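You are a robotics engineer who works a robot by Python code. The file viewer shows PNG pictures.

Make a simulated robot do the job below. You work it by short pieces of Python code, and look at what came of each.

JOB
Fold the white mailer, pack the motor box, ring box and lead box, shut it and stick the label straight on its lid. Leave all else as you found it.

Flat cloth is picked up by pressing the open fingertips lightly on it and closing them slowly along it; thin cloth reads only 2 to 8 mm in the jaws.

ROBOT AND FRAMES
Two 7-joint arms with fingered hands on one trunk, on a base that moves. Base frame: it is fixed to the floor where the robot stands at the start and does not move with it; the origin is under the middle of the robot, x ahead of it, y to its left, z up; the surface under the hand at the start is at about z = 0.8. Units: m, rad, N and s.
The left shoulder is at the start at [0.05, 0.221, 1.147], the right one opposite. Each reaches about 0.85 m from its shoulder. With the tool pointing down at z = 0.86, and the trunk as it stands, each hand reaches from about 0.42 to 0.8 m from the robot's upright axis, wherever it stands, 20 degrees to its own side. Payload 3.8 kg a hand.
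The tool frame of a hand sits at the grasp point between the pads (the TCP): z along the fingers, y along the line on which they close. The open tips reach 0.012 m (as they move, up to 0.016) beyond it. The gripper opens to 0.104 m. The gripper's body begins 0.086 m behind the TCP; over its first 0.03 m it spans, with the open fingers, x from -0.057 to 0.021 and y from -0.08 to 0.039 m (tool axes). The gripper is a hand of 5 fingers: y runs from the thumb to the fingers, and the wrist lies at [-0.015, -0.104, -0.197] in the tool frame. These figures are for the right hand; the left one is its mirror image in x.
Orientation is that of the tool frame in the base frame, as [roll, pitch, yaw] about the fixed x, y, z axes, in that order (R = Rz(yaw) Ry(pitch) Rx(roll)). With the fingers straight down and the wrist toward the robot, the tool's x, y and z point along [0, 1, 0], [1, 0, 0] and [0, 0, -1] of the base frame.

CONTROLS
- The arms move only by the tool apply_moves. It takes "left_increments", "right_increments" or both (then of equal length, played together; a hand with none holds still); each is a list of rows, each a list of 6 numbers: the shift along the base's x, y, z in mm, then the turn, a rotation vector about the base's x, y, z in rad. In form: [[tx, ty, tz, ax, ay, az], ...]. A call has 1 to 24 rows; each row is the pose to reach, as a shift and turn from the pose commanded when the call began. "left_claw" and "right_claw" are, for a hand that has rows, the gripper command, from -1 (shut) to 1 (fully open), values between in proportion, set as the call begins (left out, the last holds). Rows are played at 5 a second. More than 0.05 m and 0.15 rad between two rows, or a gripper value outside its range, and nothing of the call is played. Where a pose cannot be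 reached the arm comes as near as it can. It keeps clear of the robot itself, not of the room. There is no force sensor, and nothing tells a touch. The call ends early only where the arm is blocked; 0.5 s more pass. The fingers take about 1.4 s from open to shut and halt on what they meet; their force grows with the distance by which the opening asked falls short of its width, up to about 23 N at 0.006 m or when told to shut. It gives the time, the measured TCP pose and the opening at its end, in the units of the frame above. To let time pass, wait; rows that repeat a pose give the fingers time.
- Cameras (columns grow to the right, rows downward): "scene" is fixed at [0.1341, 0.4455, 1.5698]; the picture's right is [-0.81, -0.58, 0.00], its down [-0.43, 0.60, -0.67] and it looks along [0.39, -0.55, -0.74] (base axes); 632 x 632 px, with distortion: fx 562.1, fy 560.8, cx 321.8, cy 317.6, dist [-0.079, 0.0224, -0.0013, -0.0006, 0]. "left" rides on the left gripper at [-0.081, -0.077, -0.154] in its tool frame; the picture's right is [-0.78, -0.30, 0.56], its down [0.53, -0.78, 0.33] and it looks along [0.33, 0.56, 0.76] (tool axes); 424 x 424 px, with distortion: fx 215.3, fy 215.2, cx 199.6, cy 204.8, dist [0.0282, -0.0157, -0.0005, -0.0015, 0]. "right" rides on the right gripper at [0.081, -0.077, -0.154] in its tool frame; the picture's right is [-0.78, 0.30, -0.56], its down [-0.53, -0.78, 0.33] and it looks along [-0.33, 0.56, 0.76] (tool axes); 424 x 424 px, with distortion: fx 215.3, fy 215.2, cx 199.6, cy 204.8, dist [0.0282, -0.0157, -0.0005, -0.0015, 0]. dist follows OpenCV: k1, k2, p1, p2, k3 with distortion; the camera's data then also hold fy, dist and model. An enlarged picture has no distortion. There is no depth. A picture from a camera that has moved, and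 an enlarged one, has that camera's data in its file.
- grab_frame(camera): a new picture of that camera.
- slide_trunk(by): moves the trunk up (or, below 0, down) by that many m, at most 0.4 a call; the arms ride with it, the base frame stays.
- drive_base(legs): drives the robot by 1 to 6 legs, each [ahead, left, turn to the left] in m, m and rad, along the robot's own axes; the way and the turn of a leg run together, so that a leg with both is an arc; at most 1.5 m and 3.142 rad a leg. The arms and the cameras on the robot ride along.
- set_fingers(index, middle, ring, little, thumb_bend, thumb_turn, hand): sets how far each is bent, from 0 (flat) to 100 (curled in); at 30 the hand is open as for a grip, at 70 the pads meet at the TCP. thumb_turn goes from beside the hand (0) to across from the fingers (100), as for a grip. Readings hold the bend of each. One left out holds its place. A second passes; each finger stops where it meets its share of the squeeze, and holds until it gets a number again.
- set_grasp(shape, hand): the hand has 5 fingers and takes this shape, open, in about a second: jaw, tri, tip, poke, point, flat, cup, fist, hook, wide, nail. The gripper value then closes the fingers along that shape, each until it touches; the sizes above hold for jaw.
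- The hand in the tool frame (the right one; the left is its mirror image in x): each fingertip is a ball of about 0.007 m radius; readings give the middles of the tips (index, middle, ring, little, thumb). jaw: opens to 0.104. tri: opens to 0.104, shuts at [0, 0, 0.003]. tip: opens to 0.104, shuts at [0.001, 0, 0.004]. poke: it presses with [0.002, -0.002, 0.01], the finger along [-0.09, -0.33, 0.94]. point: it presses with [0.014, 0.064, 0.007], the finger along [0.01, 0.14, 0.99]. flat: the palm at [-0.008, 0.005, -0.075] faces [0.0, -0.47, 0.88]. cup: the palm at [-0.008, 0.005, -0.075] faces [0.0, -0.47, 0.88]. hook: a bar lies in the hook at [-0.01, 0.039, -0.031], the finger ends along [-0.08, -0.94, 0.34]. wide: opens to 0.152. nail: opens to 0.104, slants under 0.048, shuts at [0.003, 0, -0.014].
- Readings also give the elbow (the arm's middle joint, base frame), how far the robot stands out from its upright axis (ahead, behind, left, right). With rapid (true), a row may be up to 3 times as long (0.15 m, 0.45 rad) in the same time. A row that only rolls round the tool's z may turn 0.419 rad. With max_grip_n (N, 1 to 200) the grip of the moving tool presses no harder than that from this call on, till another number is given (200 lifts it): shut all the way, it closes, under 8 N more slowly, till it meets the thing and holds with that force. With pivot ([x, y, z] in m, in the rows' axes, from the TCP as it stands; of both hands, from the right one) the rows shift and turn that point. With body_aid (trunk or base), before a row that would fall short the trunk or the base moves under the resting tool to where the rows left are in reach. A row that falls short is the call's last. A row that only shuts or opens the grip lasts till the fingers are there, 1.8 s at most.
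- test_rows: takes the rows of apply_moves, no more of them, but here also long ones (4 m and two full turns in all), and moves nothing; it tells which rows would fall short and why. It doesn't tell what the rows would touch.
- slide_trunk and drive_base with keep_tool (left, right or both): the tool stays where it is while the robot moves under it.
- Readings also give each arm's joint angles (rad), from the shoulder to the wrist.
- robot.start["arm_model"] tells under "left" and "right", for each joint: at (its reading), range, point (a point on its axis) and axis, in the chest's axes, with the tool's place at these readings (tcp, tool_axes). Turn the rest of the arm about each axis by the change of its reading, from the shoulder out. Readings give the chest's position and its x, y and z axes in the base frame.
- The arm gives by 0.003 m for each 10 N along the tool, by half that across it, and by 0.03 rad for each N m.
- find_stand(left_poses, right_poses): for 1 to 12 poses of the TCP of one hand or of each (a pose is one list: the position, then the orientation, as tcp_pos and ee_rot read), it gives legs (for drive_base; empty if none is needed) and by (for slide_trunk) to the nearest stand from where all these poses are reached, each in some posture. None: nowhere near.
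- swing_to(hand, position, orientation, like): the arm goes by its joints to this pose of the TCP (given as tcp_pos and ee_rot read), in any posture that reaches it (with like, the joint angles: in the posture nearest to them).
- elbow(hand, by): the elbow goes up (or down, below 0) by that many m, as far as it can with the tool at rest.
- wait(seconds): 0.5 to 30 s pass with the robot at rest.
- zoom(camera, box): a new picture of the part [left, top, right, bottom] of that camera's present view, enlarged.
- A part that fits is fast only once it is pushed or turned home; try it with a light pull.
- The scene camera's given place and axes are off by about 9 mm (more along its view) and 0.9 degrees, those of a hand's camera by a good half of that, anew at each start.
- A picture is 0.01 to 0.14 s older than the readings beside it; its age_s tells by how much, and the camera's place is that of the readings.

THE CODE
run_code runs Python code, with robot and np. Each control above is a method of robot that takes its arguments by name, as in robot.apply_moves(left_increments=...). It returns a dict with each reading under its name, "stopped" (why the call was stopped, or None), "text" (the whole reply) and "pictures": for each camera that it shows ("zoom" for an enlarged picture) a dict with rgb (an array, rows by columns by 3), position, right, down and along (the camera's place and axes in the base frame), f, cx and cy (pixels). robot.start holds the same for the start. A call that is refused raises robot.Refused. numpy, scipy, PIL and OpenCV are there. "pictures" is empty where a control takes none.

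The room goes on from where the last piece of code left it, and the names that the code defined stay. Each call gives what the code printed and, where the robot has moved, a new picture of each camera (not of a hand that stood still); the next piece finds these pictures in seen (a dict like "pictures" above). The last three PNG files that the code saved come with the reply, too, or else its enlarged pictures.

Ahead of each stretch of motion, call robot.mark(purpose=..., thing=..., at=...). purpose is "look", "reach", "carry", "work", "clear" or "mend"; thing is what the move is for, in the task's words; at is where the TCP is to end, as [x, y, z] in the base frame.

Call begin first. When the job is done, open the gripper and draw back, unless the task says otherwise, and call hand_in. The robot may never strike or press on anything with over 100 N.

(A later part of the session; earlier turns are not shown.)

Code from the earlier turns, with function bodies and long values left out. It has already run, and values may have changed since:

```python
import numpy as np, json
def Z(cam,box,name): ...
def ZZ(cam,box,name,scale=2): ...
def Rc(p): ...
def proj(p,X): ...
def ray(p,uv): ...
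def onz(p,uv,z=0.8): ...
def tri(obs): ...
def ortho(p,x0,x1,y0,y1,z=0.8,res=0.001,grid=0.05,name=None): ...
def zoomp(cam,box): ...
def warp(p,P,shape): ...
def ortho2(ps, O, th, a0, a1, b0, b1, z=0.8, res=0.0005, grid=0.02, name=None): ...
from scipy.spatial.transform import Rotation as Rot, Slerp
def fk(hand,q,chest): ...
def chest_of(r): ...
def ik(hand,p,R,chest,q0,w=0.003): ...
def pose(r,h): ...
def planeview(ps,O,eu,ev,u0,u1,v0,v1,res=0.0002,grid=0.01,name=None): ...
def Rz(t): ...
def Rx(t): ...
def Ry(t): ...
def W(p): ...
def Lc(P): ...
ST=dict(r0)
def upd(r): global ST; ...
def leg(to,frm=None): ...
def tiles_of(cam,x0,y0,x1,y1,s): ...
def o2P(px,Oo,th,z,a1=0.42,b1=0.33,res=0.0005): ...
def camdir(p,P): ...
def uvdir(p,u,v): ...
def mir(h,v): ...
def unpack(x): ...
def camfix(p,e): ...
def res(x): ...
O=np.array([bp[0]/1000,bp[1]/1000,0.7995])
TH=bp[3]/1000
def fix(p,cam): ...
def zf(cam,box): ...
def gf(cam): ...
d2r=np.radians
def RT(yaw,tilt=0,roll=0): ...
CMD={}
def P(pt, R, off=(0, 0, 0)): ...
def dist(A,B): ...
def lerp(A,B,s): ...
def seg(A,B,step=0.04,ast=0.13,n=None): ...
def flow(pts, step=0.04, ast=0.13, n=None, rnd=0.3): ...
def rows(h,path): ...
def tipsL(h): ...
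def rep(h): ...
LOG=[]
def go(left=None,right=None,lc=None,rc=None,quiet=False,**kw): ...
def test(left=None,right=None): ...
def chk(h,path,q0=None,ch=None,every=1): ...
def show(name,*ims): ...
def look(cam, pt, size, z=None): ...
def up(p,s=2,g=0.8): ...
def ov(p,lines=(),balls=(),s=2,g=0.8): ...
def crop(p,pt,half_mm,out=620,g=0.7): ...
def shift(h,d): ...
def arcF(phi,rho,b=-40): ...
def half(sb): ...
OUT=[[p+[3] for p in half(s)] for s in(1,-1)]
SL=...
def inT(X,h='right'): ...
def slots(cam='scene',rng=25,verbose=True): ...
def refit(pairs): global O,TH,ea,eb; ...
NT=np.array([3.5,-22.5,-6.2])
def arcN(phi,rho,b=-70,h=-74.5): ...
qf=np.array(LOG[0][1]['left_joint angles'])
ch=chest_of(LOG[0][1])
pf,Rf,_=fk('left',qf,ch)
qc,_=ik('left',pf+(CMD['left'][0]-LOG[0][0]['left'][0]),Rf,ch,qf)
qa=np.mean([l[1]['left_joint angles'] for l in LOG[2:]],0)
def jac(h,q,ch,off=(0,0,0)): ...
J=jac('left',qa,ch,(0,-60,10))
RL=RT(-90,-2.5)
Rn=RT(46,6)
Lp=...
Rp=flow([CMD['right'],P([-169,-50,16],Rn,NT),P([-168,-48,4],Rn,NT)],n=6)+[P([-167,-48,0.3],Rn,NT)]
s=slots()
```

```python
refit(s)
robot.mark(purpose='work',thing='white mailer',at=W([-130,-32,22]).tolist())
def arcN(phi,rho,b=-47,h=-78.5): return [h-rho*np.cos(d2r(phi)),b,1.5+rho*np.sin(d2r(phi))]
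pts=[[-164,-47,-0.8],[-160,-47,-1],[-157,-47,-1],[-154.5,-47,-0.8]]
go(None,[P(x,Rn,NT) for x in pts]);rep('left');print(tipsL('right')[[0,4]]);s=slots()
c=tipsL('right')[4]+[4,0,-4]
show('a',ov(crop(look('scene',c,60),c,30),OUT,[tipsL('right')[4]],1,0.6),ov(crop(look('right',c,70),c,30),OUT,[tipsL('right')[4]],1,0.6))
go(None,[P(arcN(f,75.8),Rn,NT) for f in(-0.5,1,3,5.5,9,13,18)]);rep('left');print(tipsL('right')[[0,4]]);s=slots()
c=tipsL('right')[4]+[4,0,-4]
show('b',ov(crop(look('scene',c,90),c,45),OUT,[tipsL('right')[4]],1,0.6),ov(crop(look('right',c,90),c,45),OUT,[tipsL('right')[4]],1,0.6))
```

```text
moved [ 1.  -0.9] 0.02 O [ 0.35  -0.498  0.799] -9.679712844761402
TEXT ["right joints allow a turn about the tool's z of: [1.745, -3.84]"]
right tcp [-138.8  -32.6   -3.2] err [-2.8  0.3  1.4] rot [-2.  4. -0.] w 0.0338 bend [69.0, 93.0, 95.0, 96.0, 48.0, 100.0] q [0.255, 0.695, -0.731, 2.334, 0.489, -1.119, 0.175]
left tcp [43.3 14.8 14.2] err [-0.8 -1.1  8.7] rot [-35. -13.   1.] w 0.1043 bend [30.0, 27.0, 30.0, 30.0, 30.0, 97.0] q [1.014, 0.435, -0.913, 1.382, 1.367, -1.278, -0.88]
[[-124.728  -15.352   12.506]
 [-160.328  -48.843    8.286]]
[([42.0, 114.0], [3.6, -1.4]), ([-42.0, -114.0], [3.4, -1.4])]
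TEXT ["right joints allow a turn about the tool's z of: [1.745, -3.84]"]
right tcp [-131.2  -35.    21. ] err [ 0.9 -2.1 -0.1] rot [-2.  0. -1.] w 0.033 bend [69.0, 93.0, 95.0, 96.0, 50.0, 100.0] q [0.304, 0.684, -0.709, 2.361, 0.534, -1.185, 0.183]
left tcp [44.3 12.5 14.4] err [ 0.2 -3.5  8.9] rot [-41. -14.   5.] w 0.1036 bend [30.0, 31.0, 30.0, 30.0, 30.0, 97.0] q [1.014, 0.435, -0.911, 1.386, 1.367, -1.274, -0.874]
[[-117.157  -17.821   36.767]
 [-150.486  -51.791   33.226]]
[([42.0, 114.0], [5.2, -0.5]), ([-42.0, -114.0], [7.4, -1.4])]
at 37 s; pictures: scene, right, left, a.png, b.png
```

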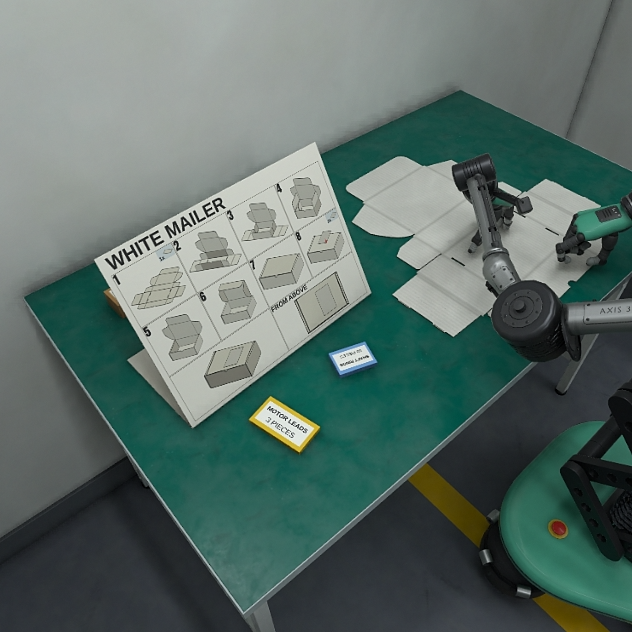

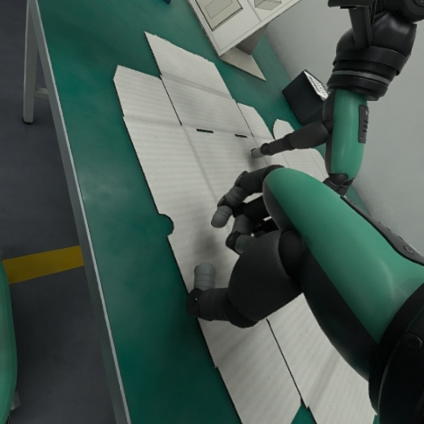

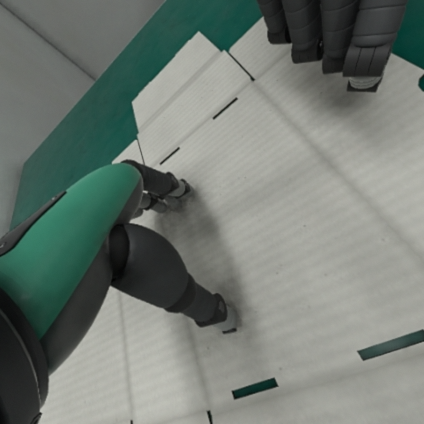

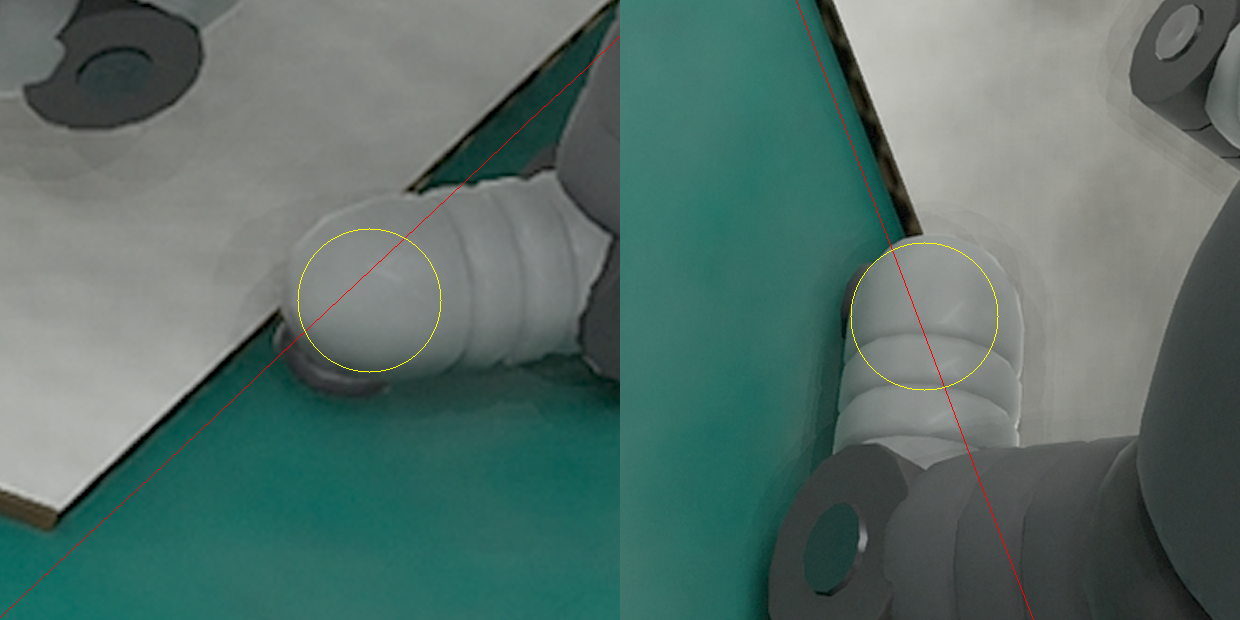

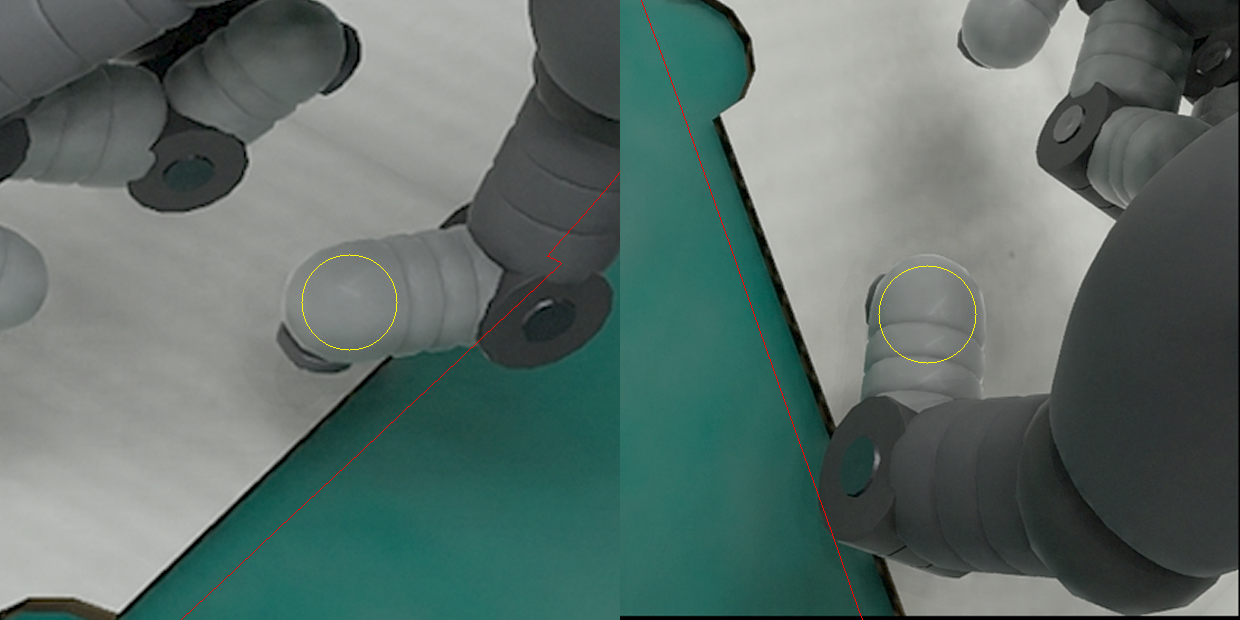

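```python
refit(s)
c=tipsL('left')[4]+[0,0,4]
qa=crop(look('right',c,50),c,22);qb=crop(look('scene',c,50),c,22);qc=crop(look('left',c,50),c,22)
c2=tipsL('right')[0];qd=crop(look('left',c2,50),c2,22);qe=crop(look('scene',c2,50),c2,22);c3=tipsL('right')[2];qf_=crop(look('scene',c3,60),c3,30)
show('a',up(qa,1,.6),up(qb,1,.6));show('b',up(qd,1,.6),up(qe,1,.6));show('c',up(qc,1,.6),up(qf_,1,.6))
```

```text
moved [ 6.3 -0.9] 0.57 O [ 0.356 -0.5    0.799] -9.113709166498033
at 37 s; pictures: a.png, b.png, c.png
```

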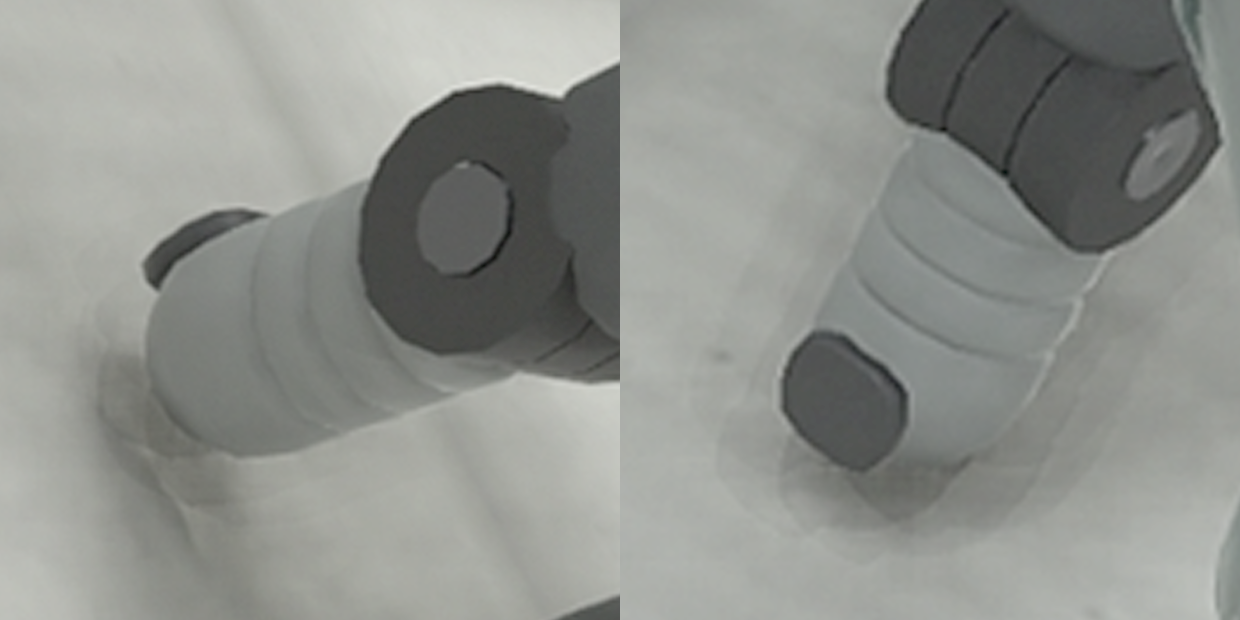

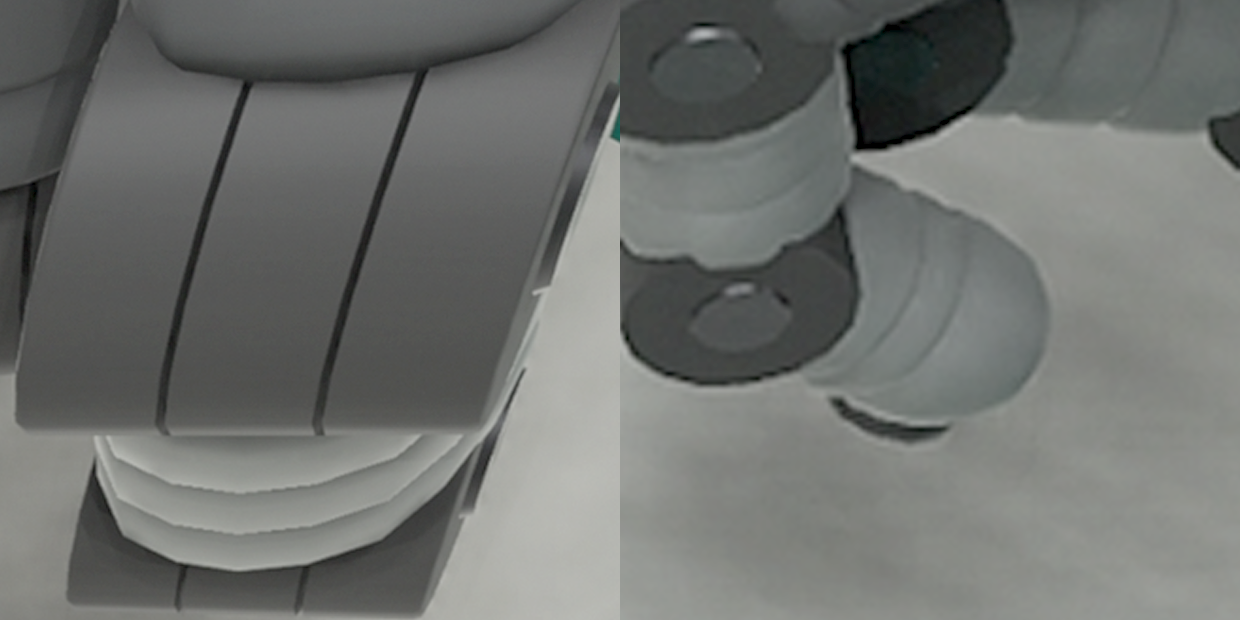

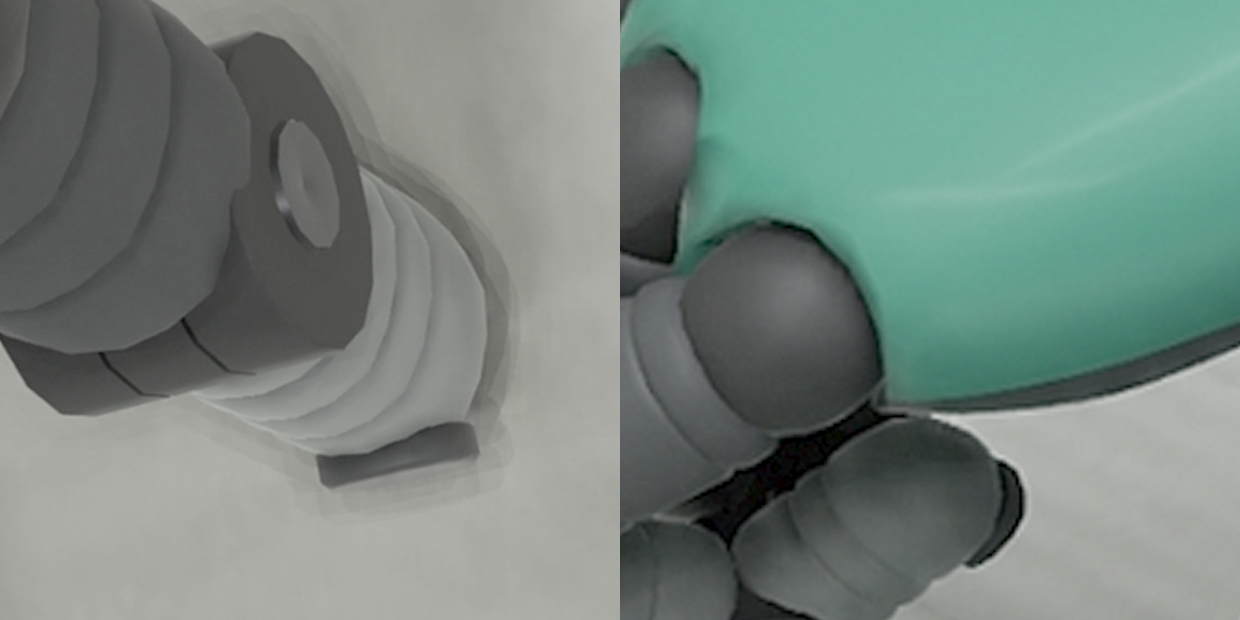

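```python
g=gf('scene')
ts=[zf('scene',b) for b in([380,400,480,500],[540,230,632,322],[250,520,350,620])]
ortho2([g]+ts,O,TH,-0.30,-0.10,-0.35,0.85,z=O[2],res=0.001,name='a')
tr=[zf('right',b) for b in([60,60,160,160],[80,160,180,260],[90,250,200,360],[100,320,204,424])]
ortho2(tr,O,TH,-0.30,-0.12,-0.2,0.4,z=O[2],res=0.0005,name='b');print(Lc(ST['chest position']),Lc(list(ST['robot x, y, heading'][:2])+[0]))
```

```text
[-486.628   15.005  352.1  ] [-493.58    15.409 -799.3  ]
at 37 s; pictures: a.png, b.png
```

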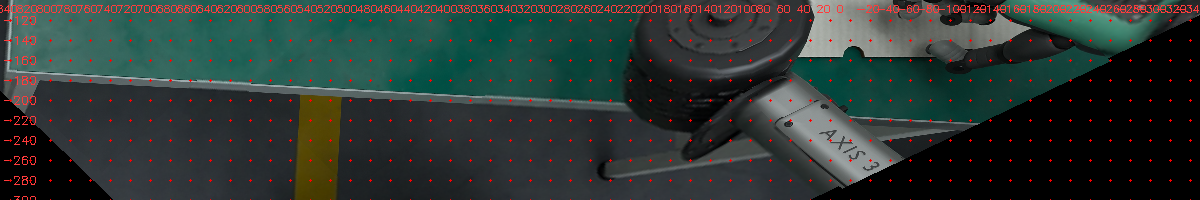

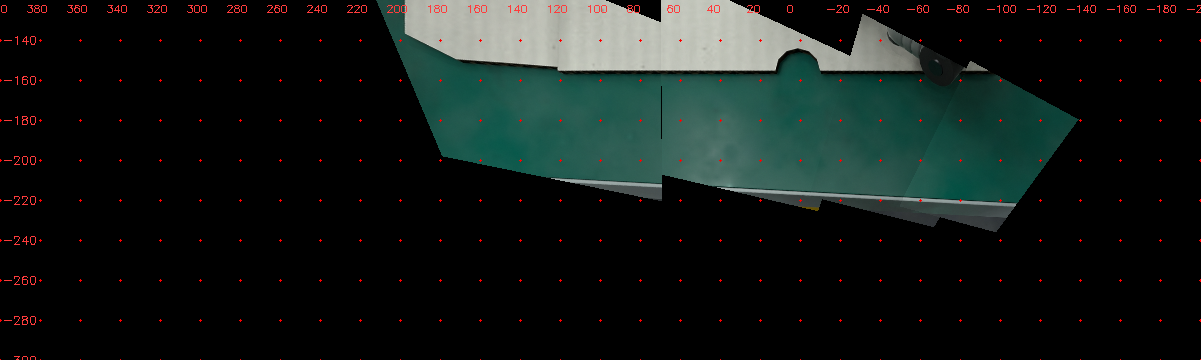

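```python
EDGE_P=W([-217,0,0]);EDGE_TH=TH-d2r(3.1)
def edge_a(): return float(((EDGE_P-O)@Rz(EDGE_TH))[0]*1000)
O2=EDGE_P+Rz(EDGE_TH)@np.array([0.042,0,0]);TH2=EDGE_TH
def rigid(A,s):
    R=Rz((TH2-TH)*s);return (O*(1-s)+O2*s+R@(A[0]-O),R@A[1])
A=P(list(Lc(CMD['left'][0])[:2])+[9.7],RT(-90,0))
ss=np.array([0.04,0.14,0.28,0.43,0.58,0.73,0.86,0.95,1.0])
Lp=[A,A]+[rigid(A,s) for s in ss]
B=P([-110,-160,95],RT(45,28))
Rp=flow([CMD['right'],P([-125,-90,70],RT(46,15)),B],n=6)
chk('left',Lp,every=4);chk('right',Rp,every=3);test(Lp,Rp+[B]*5)
robot.mark(purpose='carry',thing='white mailer',at=Lp[-1][0].tolist())
go(Lp,Rp)
O,TH=O2.copy(),TH2;ea,eb,_=Rz(TH).T
s=slots(rng=40);print(tipsL('left'))
```

```text
0 [ 1.01  0.43 -0.91  1.36  1.38 -1.27 -0.89] e0.0 elb [-207.  321.  183.] wr [ 53. 121. 207.]
4 [ 0.92  0.53 -0.92  1.6   1.35 -1.26 -0.78] e0.0 elb [-229.  348.  172.] wr [  6. 119. 207.]
8 [ 0.77  0.68 -0.94  1.99  1.25 -1.21 -0.58] e0.0 elb [-269.  390.  162.] wr [-92. 116. 207.]
10 [ 0.74  0.71 -0.96  2.07  1.22 -1.2  -0.53] e0.0 elb [-278.  398.  160.] wr [-116.  116.  207.]
0 [ 0.27  0.77 -0.62  2.4   0.62 -1.11  0.16] e0.0 elb [-419. -402.  130.] wr [-217. -156.  216.]
3 [ 0.01  1.09 -0.26  2.46  0.94 -0.73  0.04] e0.0 elb [-464. -463.  202.] wr [-224. -240.  230.]
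5 [-0.4   1.12  0.17  2.41  1.34 -0.49 -0.36] e0.1 elb [-512. -471.  227.] wr [-230. -301.  220.]
every row is in reach
left fingertips at the last pose, as now bent (base frame): [[0.204, -0.521, 0.807], [0.219, -0.525, 0.806], [0.237, -0.53, 0.81], [0.252, -0.531, 0.829], [0.235, -0.407, 0.808]]
right fingertips at the last pose, as now bent (base frame): [[0.233, -0.631, 0.918], [0.207, -0.664, 0.934], [0.211, -0.68, 0.94], [0.214, -0.692, 0.945], [0.199, -0.656, 0.896]]
TEXT ["left joints allow a turn about the tool's z of: [2.967, -2.269]", "right joints allow a turn about the tool's z of: [0.0, 0.0]"]
left tcp [-136.2   12.7   14.3] err [0.1 0.6 4.6] rot [-20. -10.   4.] w 0.104 bend [30.0, 30.0, 30.0, 30.0, 29.0, 97.0] q [0.712, 0.726, -0.932, 2.098, 1.22, -1.19, -0.538]
right tcp [-108.9 -159.8   94.9] err [ 1.1  0.2 -0.1] rot [-4.  1. -0.] w 0.033 bend [69.0, 93.0, 95.0, 96.0, 50.0, 100.0] q [-0.515, 1.337, 0.223, 2.412, 1.332, -0.3, -0.243]
[]
[[ 32.131 -40.763  11.564]
 [ 49.742 -43.193  11.607]
 [ 65.601 -42.661  15.173]
 [ 81.279 -38.928  34.079]
 [ 38.133  76.997  12.229]]
at 40 s; pictures: scene, right, left, 245_zoom.png, 247_zoom.png, 249_zoom.png
```

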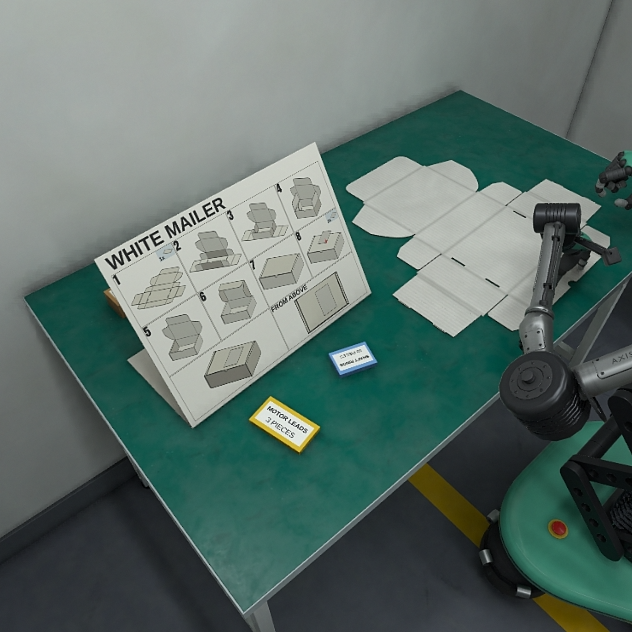

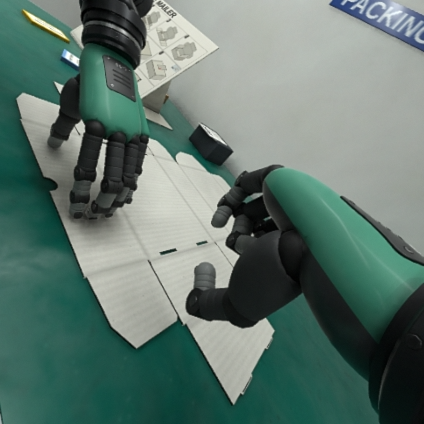

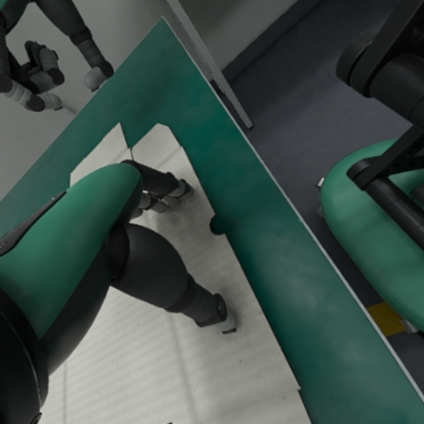

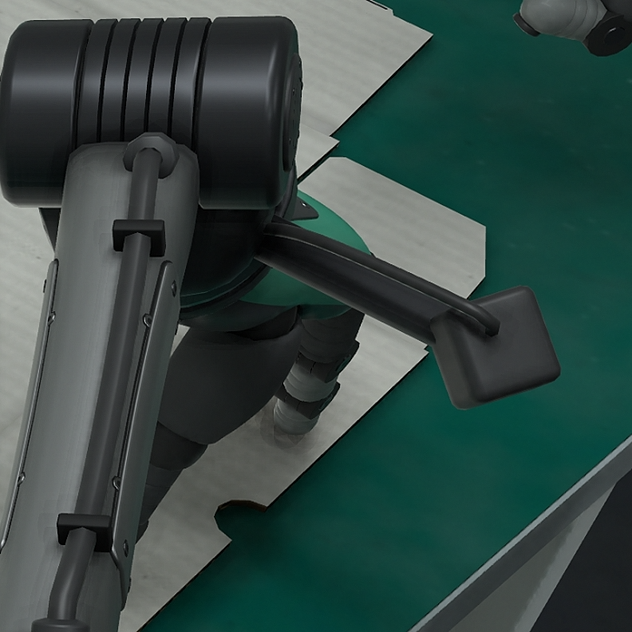

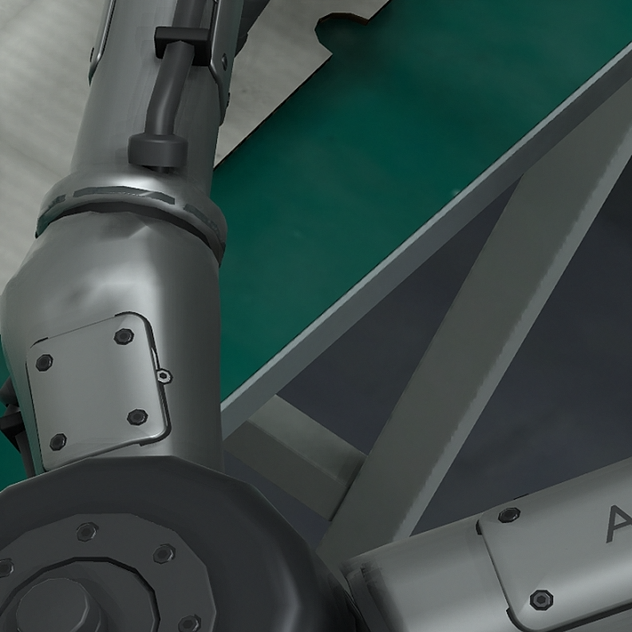

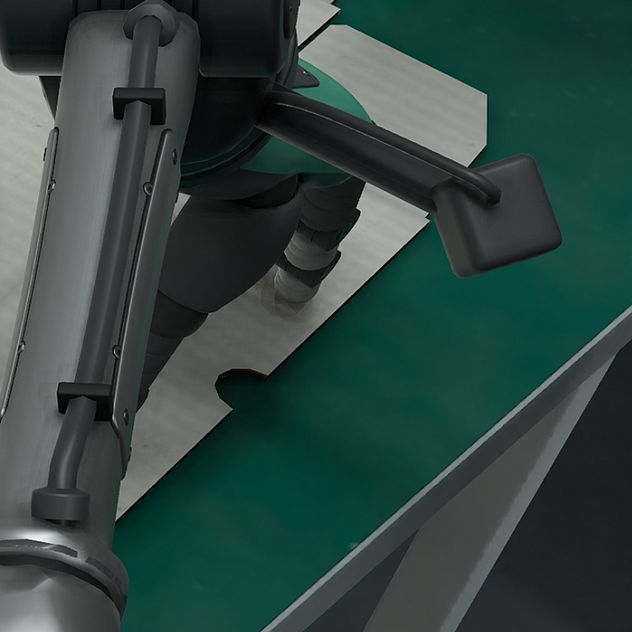

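```python
O=np.array([0.356,-0.5,0.7993]);TH=d2r(-9.11);ea,eb,_=Rz(TH).T
refit(slots());show('a',up(gf('scene'),1,1))
robot.mark(purpose='mend',thing='white mailer',at=W([30,240,20]).tolist())
upd(robot.set_grasp(shape='jaw',hand='right'))
MT={'right':np.array([-2.3,58.7,3.7]),'left':np.array([2.3,58.7,3.7])}   # between index and middle tips
RH=RT(0,-8)
Lp=flow([CMD['left'],P([-110,50,60],RT(-80,0)),P([90,225,45],RT(-15,-8),MT['left']),P([97,238,20],RH,MT['left'])],n=16)+[P([95,238,z],RH,MT['left']) for z in(12,8.6)]
Rp=flow([CMD['right'],P([80,-230,55],RT(8,-3),MT['right']),P([97,-238,20],RH,MT['right'])],n=16)+[P([95,-238,z],RH,MT['right']) for z in(12,8.6)]
chk('left',Lp,every=6);chk('right',Rp,every=6);test(Lp,Rp);print(max(dist(a,b)[1] for a,b in zip(Lp,Lp[1:])))
```

```text
[([42.0, 114.0], [-0.8, -0.2]), ([42.0, -114.0], [-0.9, -0.4]), ([-42.0, 114.0], [-0.8, -0.1])]
moved [-0.9 -0.2] -0.04 O [ 0.355 -0.5    0.799] -9.153707996085862
0 [ 0.73  0.77 -0.89  2.14  1.22 -1.22 -0.43] e0.0 elb [-281.  412.  170.] wr [-114.  134.  230.]
6 [ 0.69  0.97 -0.7   2.14  1.12 -1.19  0.01] e0.0 elb [-305.  457.  205.] wr [-91. 213. 261.]
12 [ 0.72  0.99 -0.64  1.98  0.91 -1.31  0.46] e0.0 elb [-303.  460.  213.] wr [-49. 257. 265.]
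17 [ 0.69  0.92 -0.67  1.9   0.71 -1.34  0.74] e0.0 elb [-300.  448.  196.] wr [-39. 251. 230.]
0 [-0.42  1.3   0.16  2.41  1.2  -0.38 -0.09] e0.1 elb [-486. -490.  271.] wr [-221. -299.  225.]
6 [ 0.22  1.06 -0.26  2.25  0.9  -0.93  0.28] e0.0 elb [-430. -460.  200.] wr [-158. -282.  249.]
12 [ 0.6   0.82 -0.48  1.99  0.73 -1.36  0.45] e0.0 elb [-353. -419.  172.] wr [ -80. -259.  264.]
17 [ 0.67  0.71 -0.56  1.79  0.63 -1.4   0.52] e0.0 elb [-327. -393.  160.] wr [ -39. -251.  230.]
every row is in reach
left fingertips at the last pose, as now bent (base frame): [[0.484, -0.287, 0.809], [0.488, -0.271, 0.809], [0.491, -0.254, 0.812], [0.494, -0.239, 0.831], [0.37, -0.263, 0.828]]
right fingertips at the last pose, as now bent (base frame): [[0.411, -0.742, 0.808], [0.406, -0.758, 0.808], [0.401, -0.774, 0.811], [0.399, -0.79, 0.828], [0.299, -0.729, 0.826]]
0.10445511341755005
at 40 s; pictures: scene, right, a.png
```

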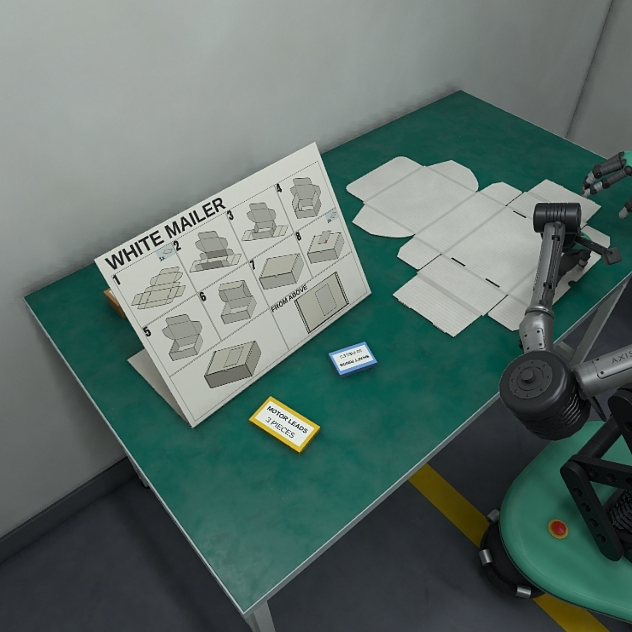

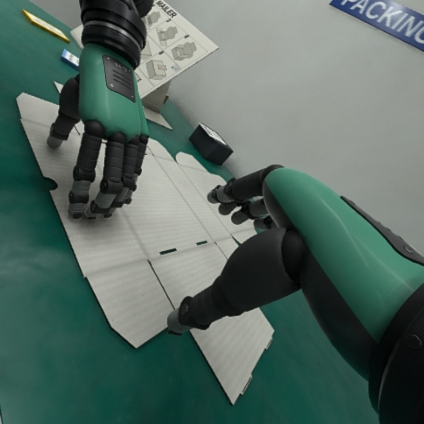

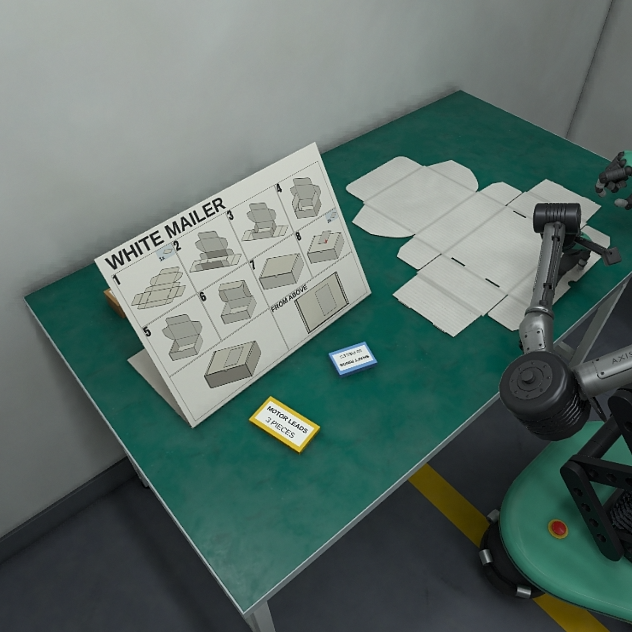

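```python
Lp=flow([CMD['left'],P([-110,50,60],RT(-80,0)),P([85,215,45],RT(-15,-8),MT['left']),P([92,228,20],RH,MT['left'])],n=16)+[P([90,228,z],RH,MT['left']) for z in(12,8.4)]
Rp=flow([CMD['right'],P([80,-222,55],RT(8,-3),MT['right']),P([92,-228,20],RH,MT['right'])],n=16)+[P([90,-228,z],RH,MT['right']) for z in(12,8.0)]
O2=W([-24,0,0]);TH2=EDGE_TH
Al=P([81.5,228,8.2],RH,MT['left']);Ar=P([81.5,-228,7.8],RH,MT['right'])
Lp+=[rigid(Al,s) for s in(0,.25,.55,.85,1)];Rp+=[rigid(Ar,s) for s in(0,.25,.55,.85,1)]
go(Lp,Rp);O,TH=O2.copy(),TH2;ea,eb,_=Rz(TH).T
print(tipsL('left').round(1),tipsL('right').round(1));s=slots(rng=35)
show('a',ov(look('left',[80,228,5],110),OUT,tipsL('left')[:2],1.5),ov(look('right',[80,-228,5],110),OUT,tipsL('right')[:2],1.5))
```

```text
TEXT ["left joints allow a turn about the tool's z of: [3.491, -2.269]", "right joints allow a turn about the tool's z of: [0.873, -3.491]"]
left tcp [ 10.8 224.3  20.2] err [-1.1  0.2  0.2] rot [ 5. -2.  0.] w 0.1039 bend [30.0, 30.0, 30.0, 30.0, 30.0, 97.0] q [0.641, 0.974, -0.675, 2.002, 0.717, -1.33, 0.757]
right tcp [  -9.4 -227.    20.4] err [ 2.8 -0.4  0.8] rot [ 3. -8. -1.] w 0.0963 bend [32.0, 30.0, 30.0, 31.0, 33.0, 97.0] q [0.555, 0.805, -0.55, 1.991, 0.602, -1.429, 0.682]
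[[ 80.7 219.6   9.2]
 [ 80.8 236.6   7.1]
 [ 82.  253.3  11.5]
 [ 81.3 269.1  30.7]
 [-37.2 225.7  26.3]] [[  83.4 -219.8    9.9]
 [  85.7 -236.3    8.4]
 [  86.4 -252.9   11.6]
 [  86.7 -269.2   31.6]
 [ -32.3 -225.3   26.3]]
[([-42.0, -114.0], [2.9, 0.8])]
at 46 s; pictures: scene, right, left, a.png
```

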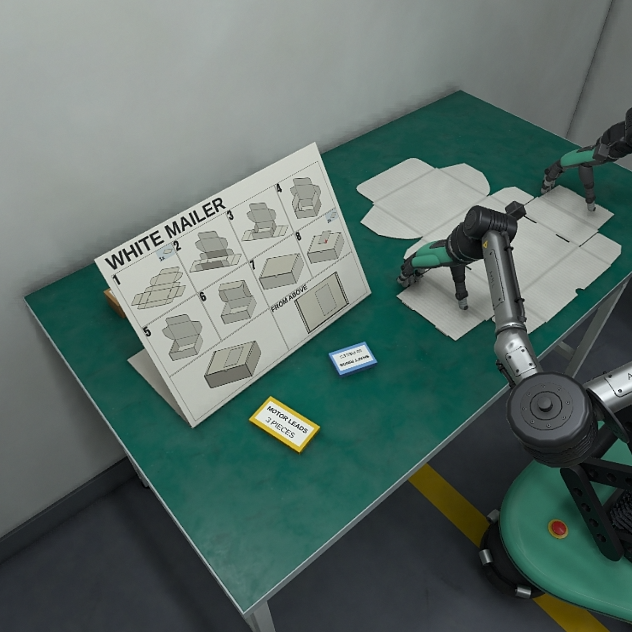

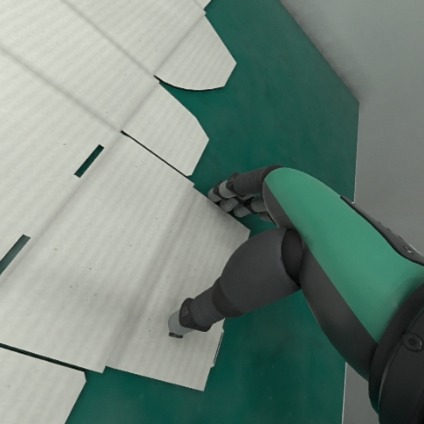

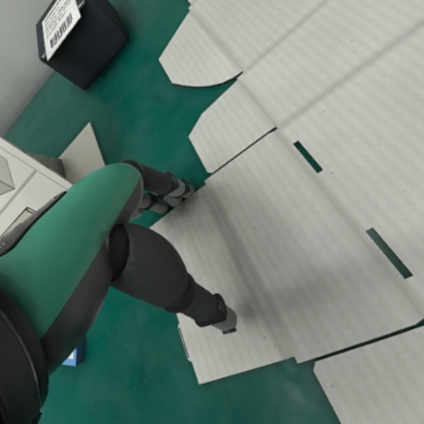

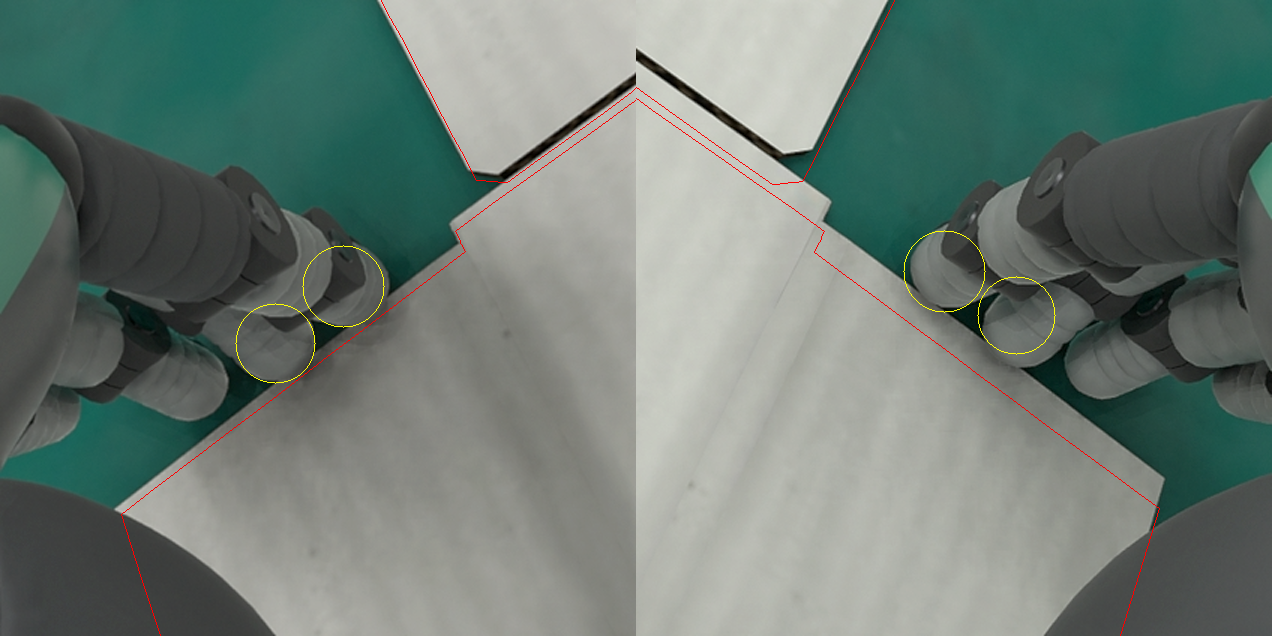

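```python
def mv(h,d): return (CMD[h][0]+Rz(TH)@np.array(d,float)/1000,CMD[h][1])
go(None,[mv('right',[-1,0,0.9])])
def drive(legs,**kw):
    before=dict(ST);r=upd(robot.drive_base(legs=legs,**kw));keep=kw.get('keep_tool')
    for h in('left','right'):
        t,R=pose(ST,h);tf,Rf,_=fk(h,ST[h+'_joint angles'],chest_of(ST));t0,Rb=pose(before,h)
        ya=Rot.from_matrix(chest_of(ST)[1]@chest_of(before)[1].T).as_rotvec()[2]
        if keep in(h,'both'): continue
        e=CMD[h][0]-t0;p=(t+tf)/2;p[2]=CMD[h][0][2];CMD[h]=(p,Rz(ya)@CMD[h][1])
    print([l for l in r['text'].split('\n') if not l.startswith(('left_','right_'))]);return r
print(edge_a());d=(-42-edge_a()+2)/1000
robot.mark(purpose='carry',thing='white mailer',at=(CMD['left'][0]-ea*d).tolist())
drive([[-d,0,0]]);O=O-ea*d
print(tipsL('left').round(1),tipsL('right').round(1));s=slots(rng=35);rep('left');rep('right')
show('a',ov(look('left',[0,228,5],300),OUT,tipsL('left')[:2],1.5),ov(look('right',[0,-228,5],300),OUT,tipsL('right')[:2],1.5))
```

```text
TEXT ["right joints allow a turn about the tool's z of: [0.873, -3.491]"]
right tcp [  23.9 -224.9   19.5] err [ 1.   0.8 -1. ] rot [-3. -7.  0.] w 0.1008 bend [32.0, 31.0, 30.0, 31.0, 30.0, 97.0] q [0.559, 0.803, -0.555, 1.997, 0.599, -1.44, 0.684]
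-192.07879153415942
['clock: 49.0', 'trunk travel left (down, up): [-0.225, 0.231]', 'robot x, y, heading: [-0.2788, -0.3744, -0.222]', 'stands out: [0.578, 0.365, 0.532, 0.5]', 'chest position: [-0.2697, -0.3756, 1.1515]', 'chest axes: [[0.9665, -0.2143, -0.1413], [0.2165, 0.9763, 0.0], [0.1379, -0.0306, 0.99]]']
[[ 80.5 220.    9.7]
 [ 81.9 237.5   8.7]
 [ 81.8 253.7  12. ]
 [ 81.1 269.5  31.2]
 [-37.4 226.1  26.8]] [[  80.9 -220.9    9.6]
 [  84.  -238.2    9.5]
 [  83.8 -254.    11.5]
 [  84.1 -270.3   31.6]
 [ -34.8 -226.    26.5]]
[([-42.0, 114.0], [3.1, 1.1]), ([-42.0, -114.0], [4.8, 1.0])]
left tcp [ 22.7 226.3  20.7] err [ 0.6 -0.3  0.7] rot [ 5. -2.  2.] w 0.104 bend [30.0, 29.0, 30.0, 30.0, 30.0, 97.0] q [0.639, 0.977, -0.674, 2.005, 0.717, -1.33, 0.759]
right tcp [  24.2 -226.9   20.4] err [ 0.7 -0.4 -0.1] rot [-3. -4. -2.] w 0.1013 bend [32.0, 29.0, 30.0, 31.0, 30.0, 97.0] q [0.56, 0.803, -0.555, 1.995, 0.6, -1.442, 0.684]
at 49 s; pictures: scene, right, left, a.png
```

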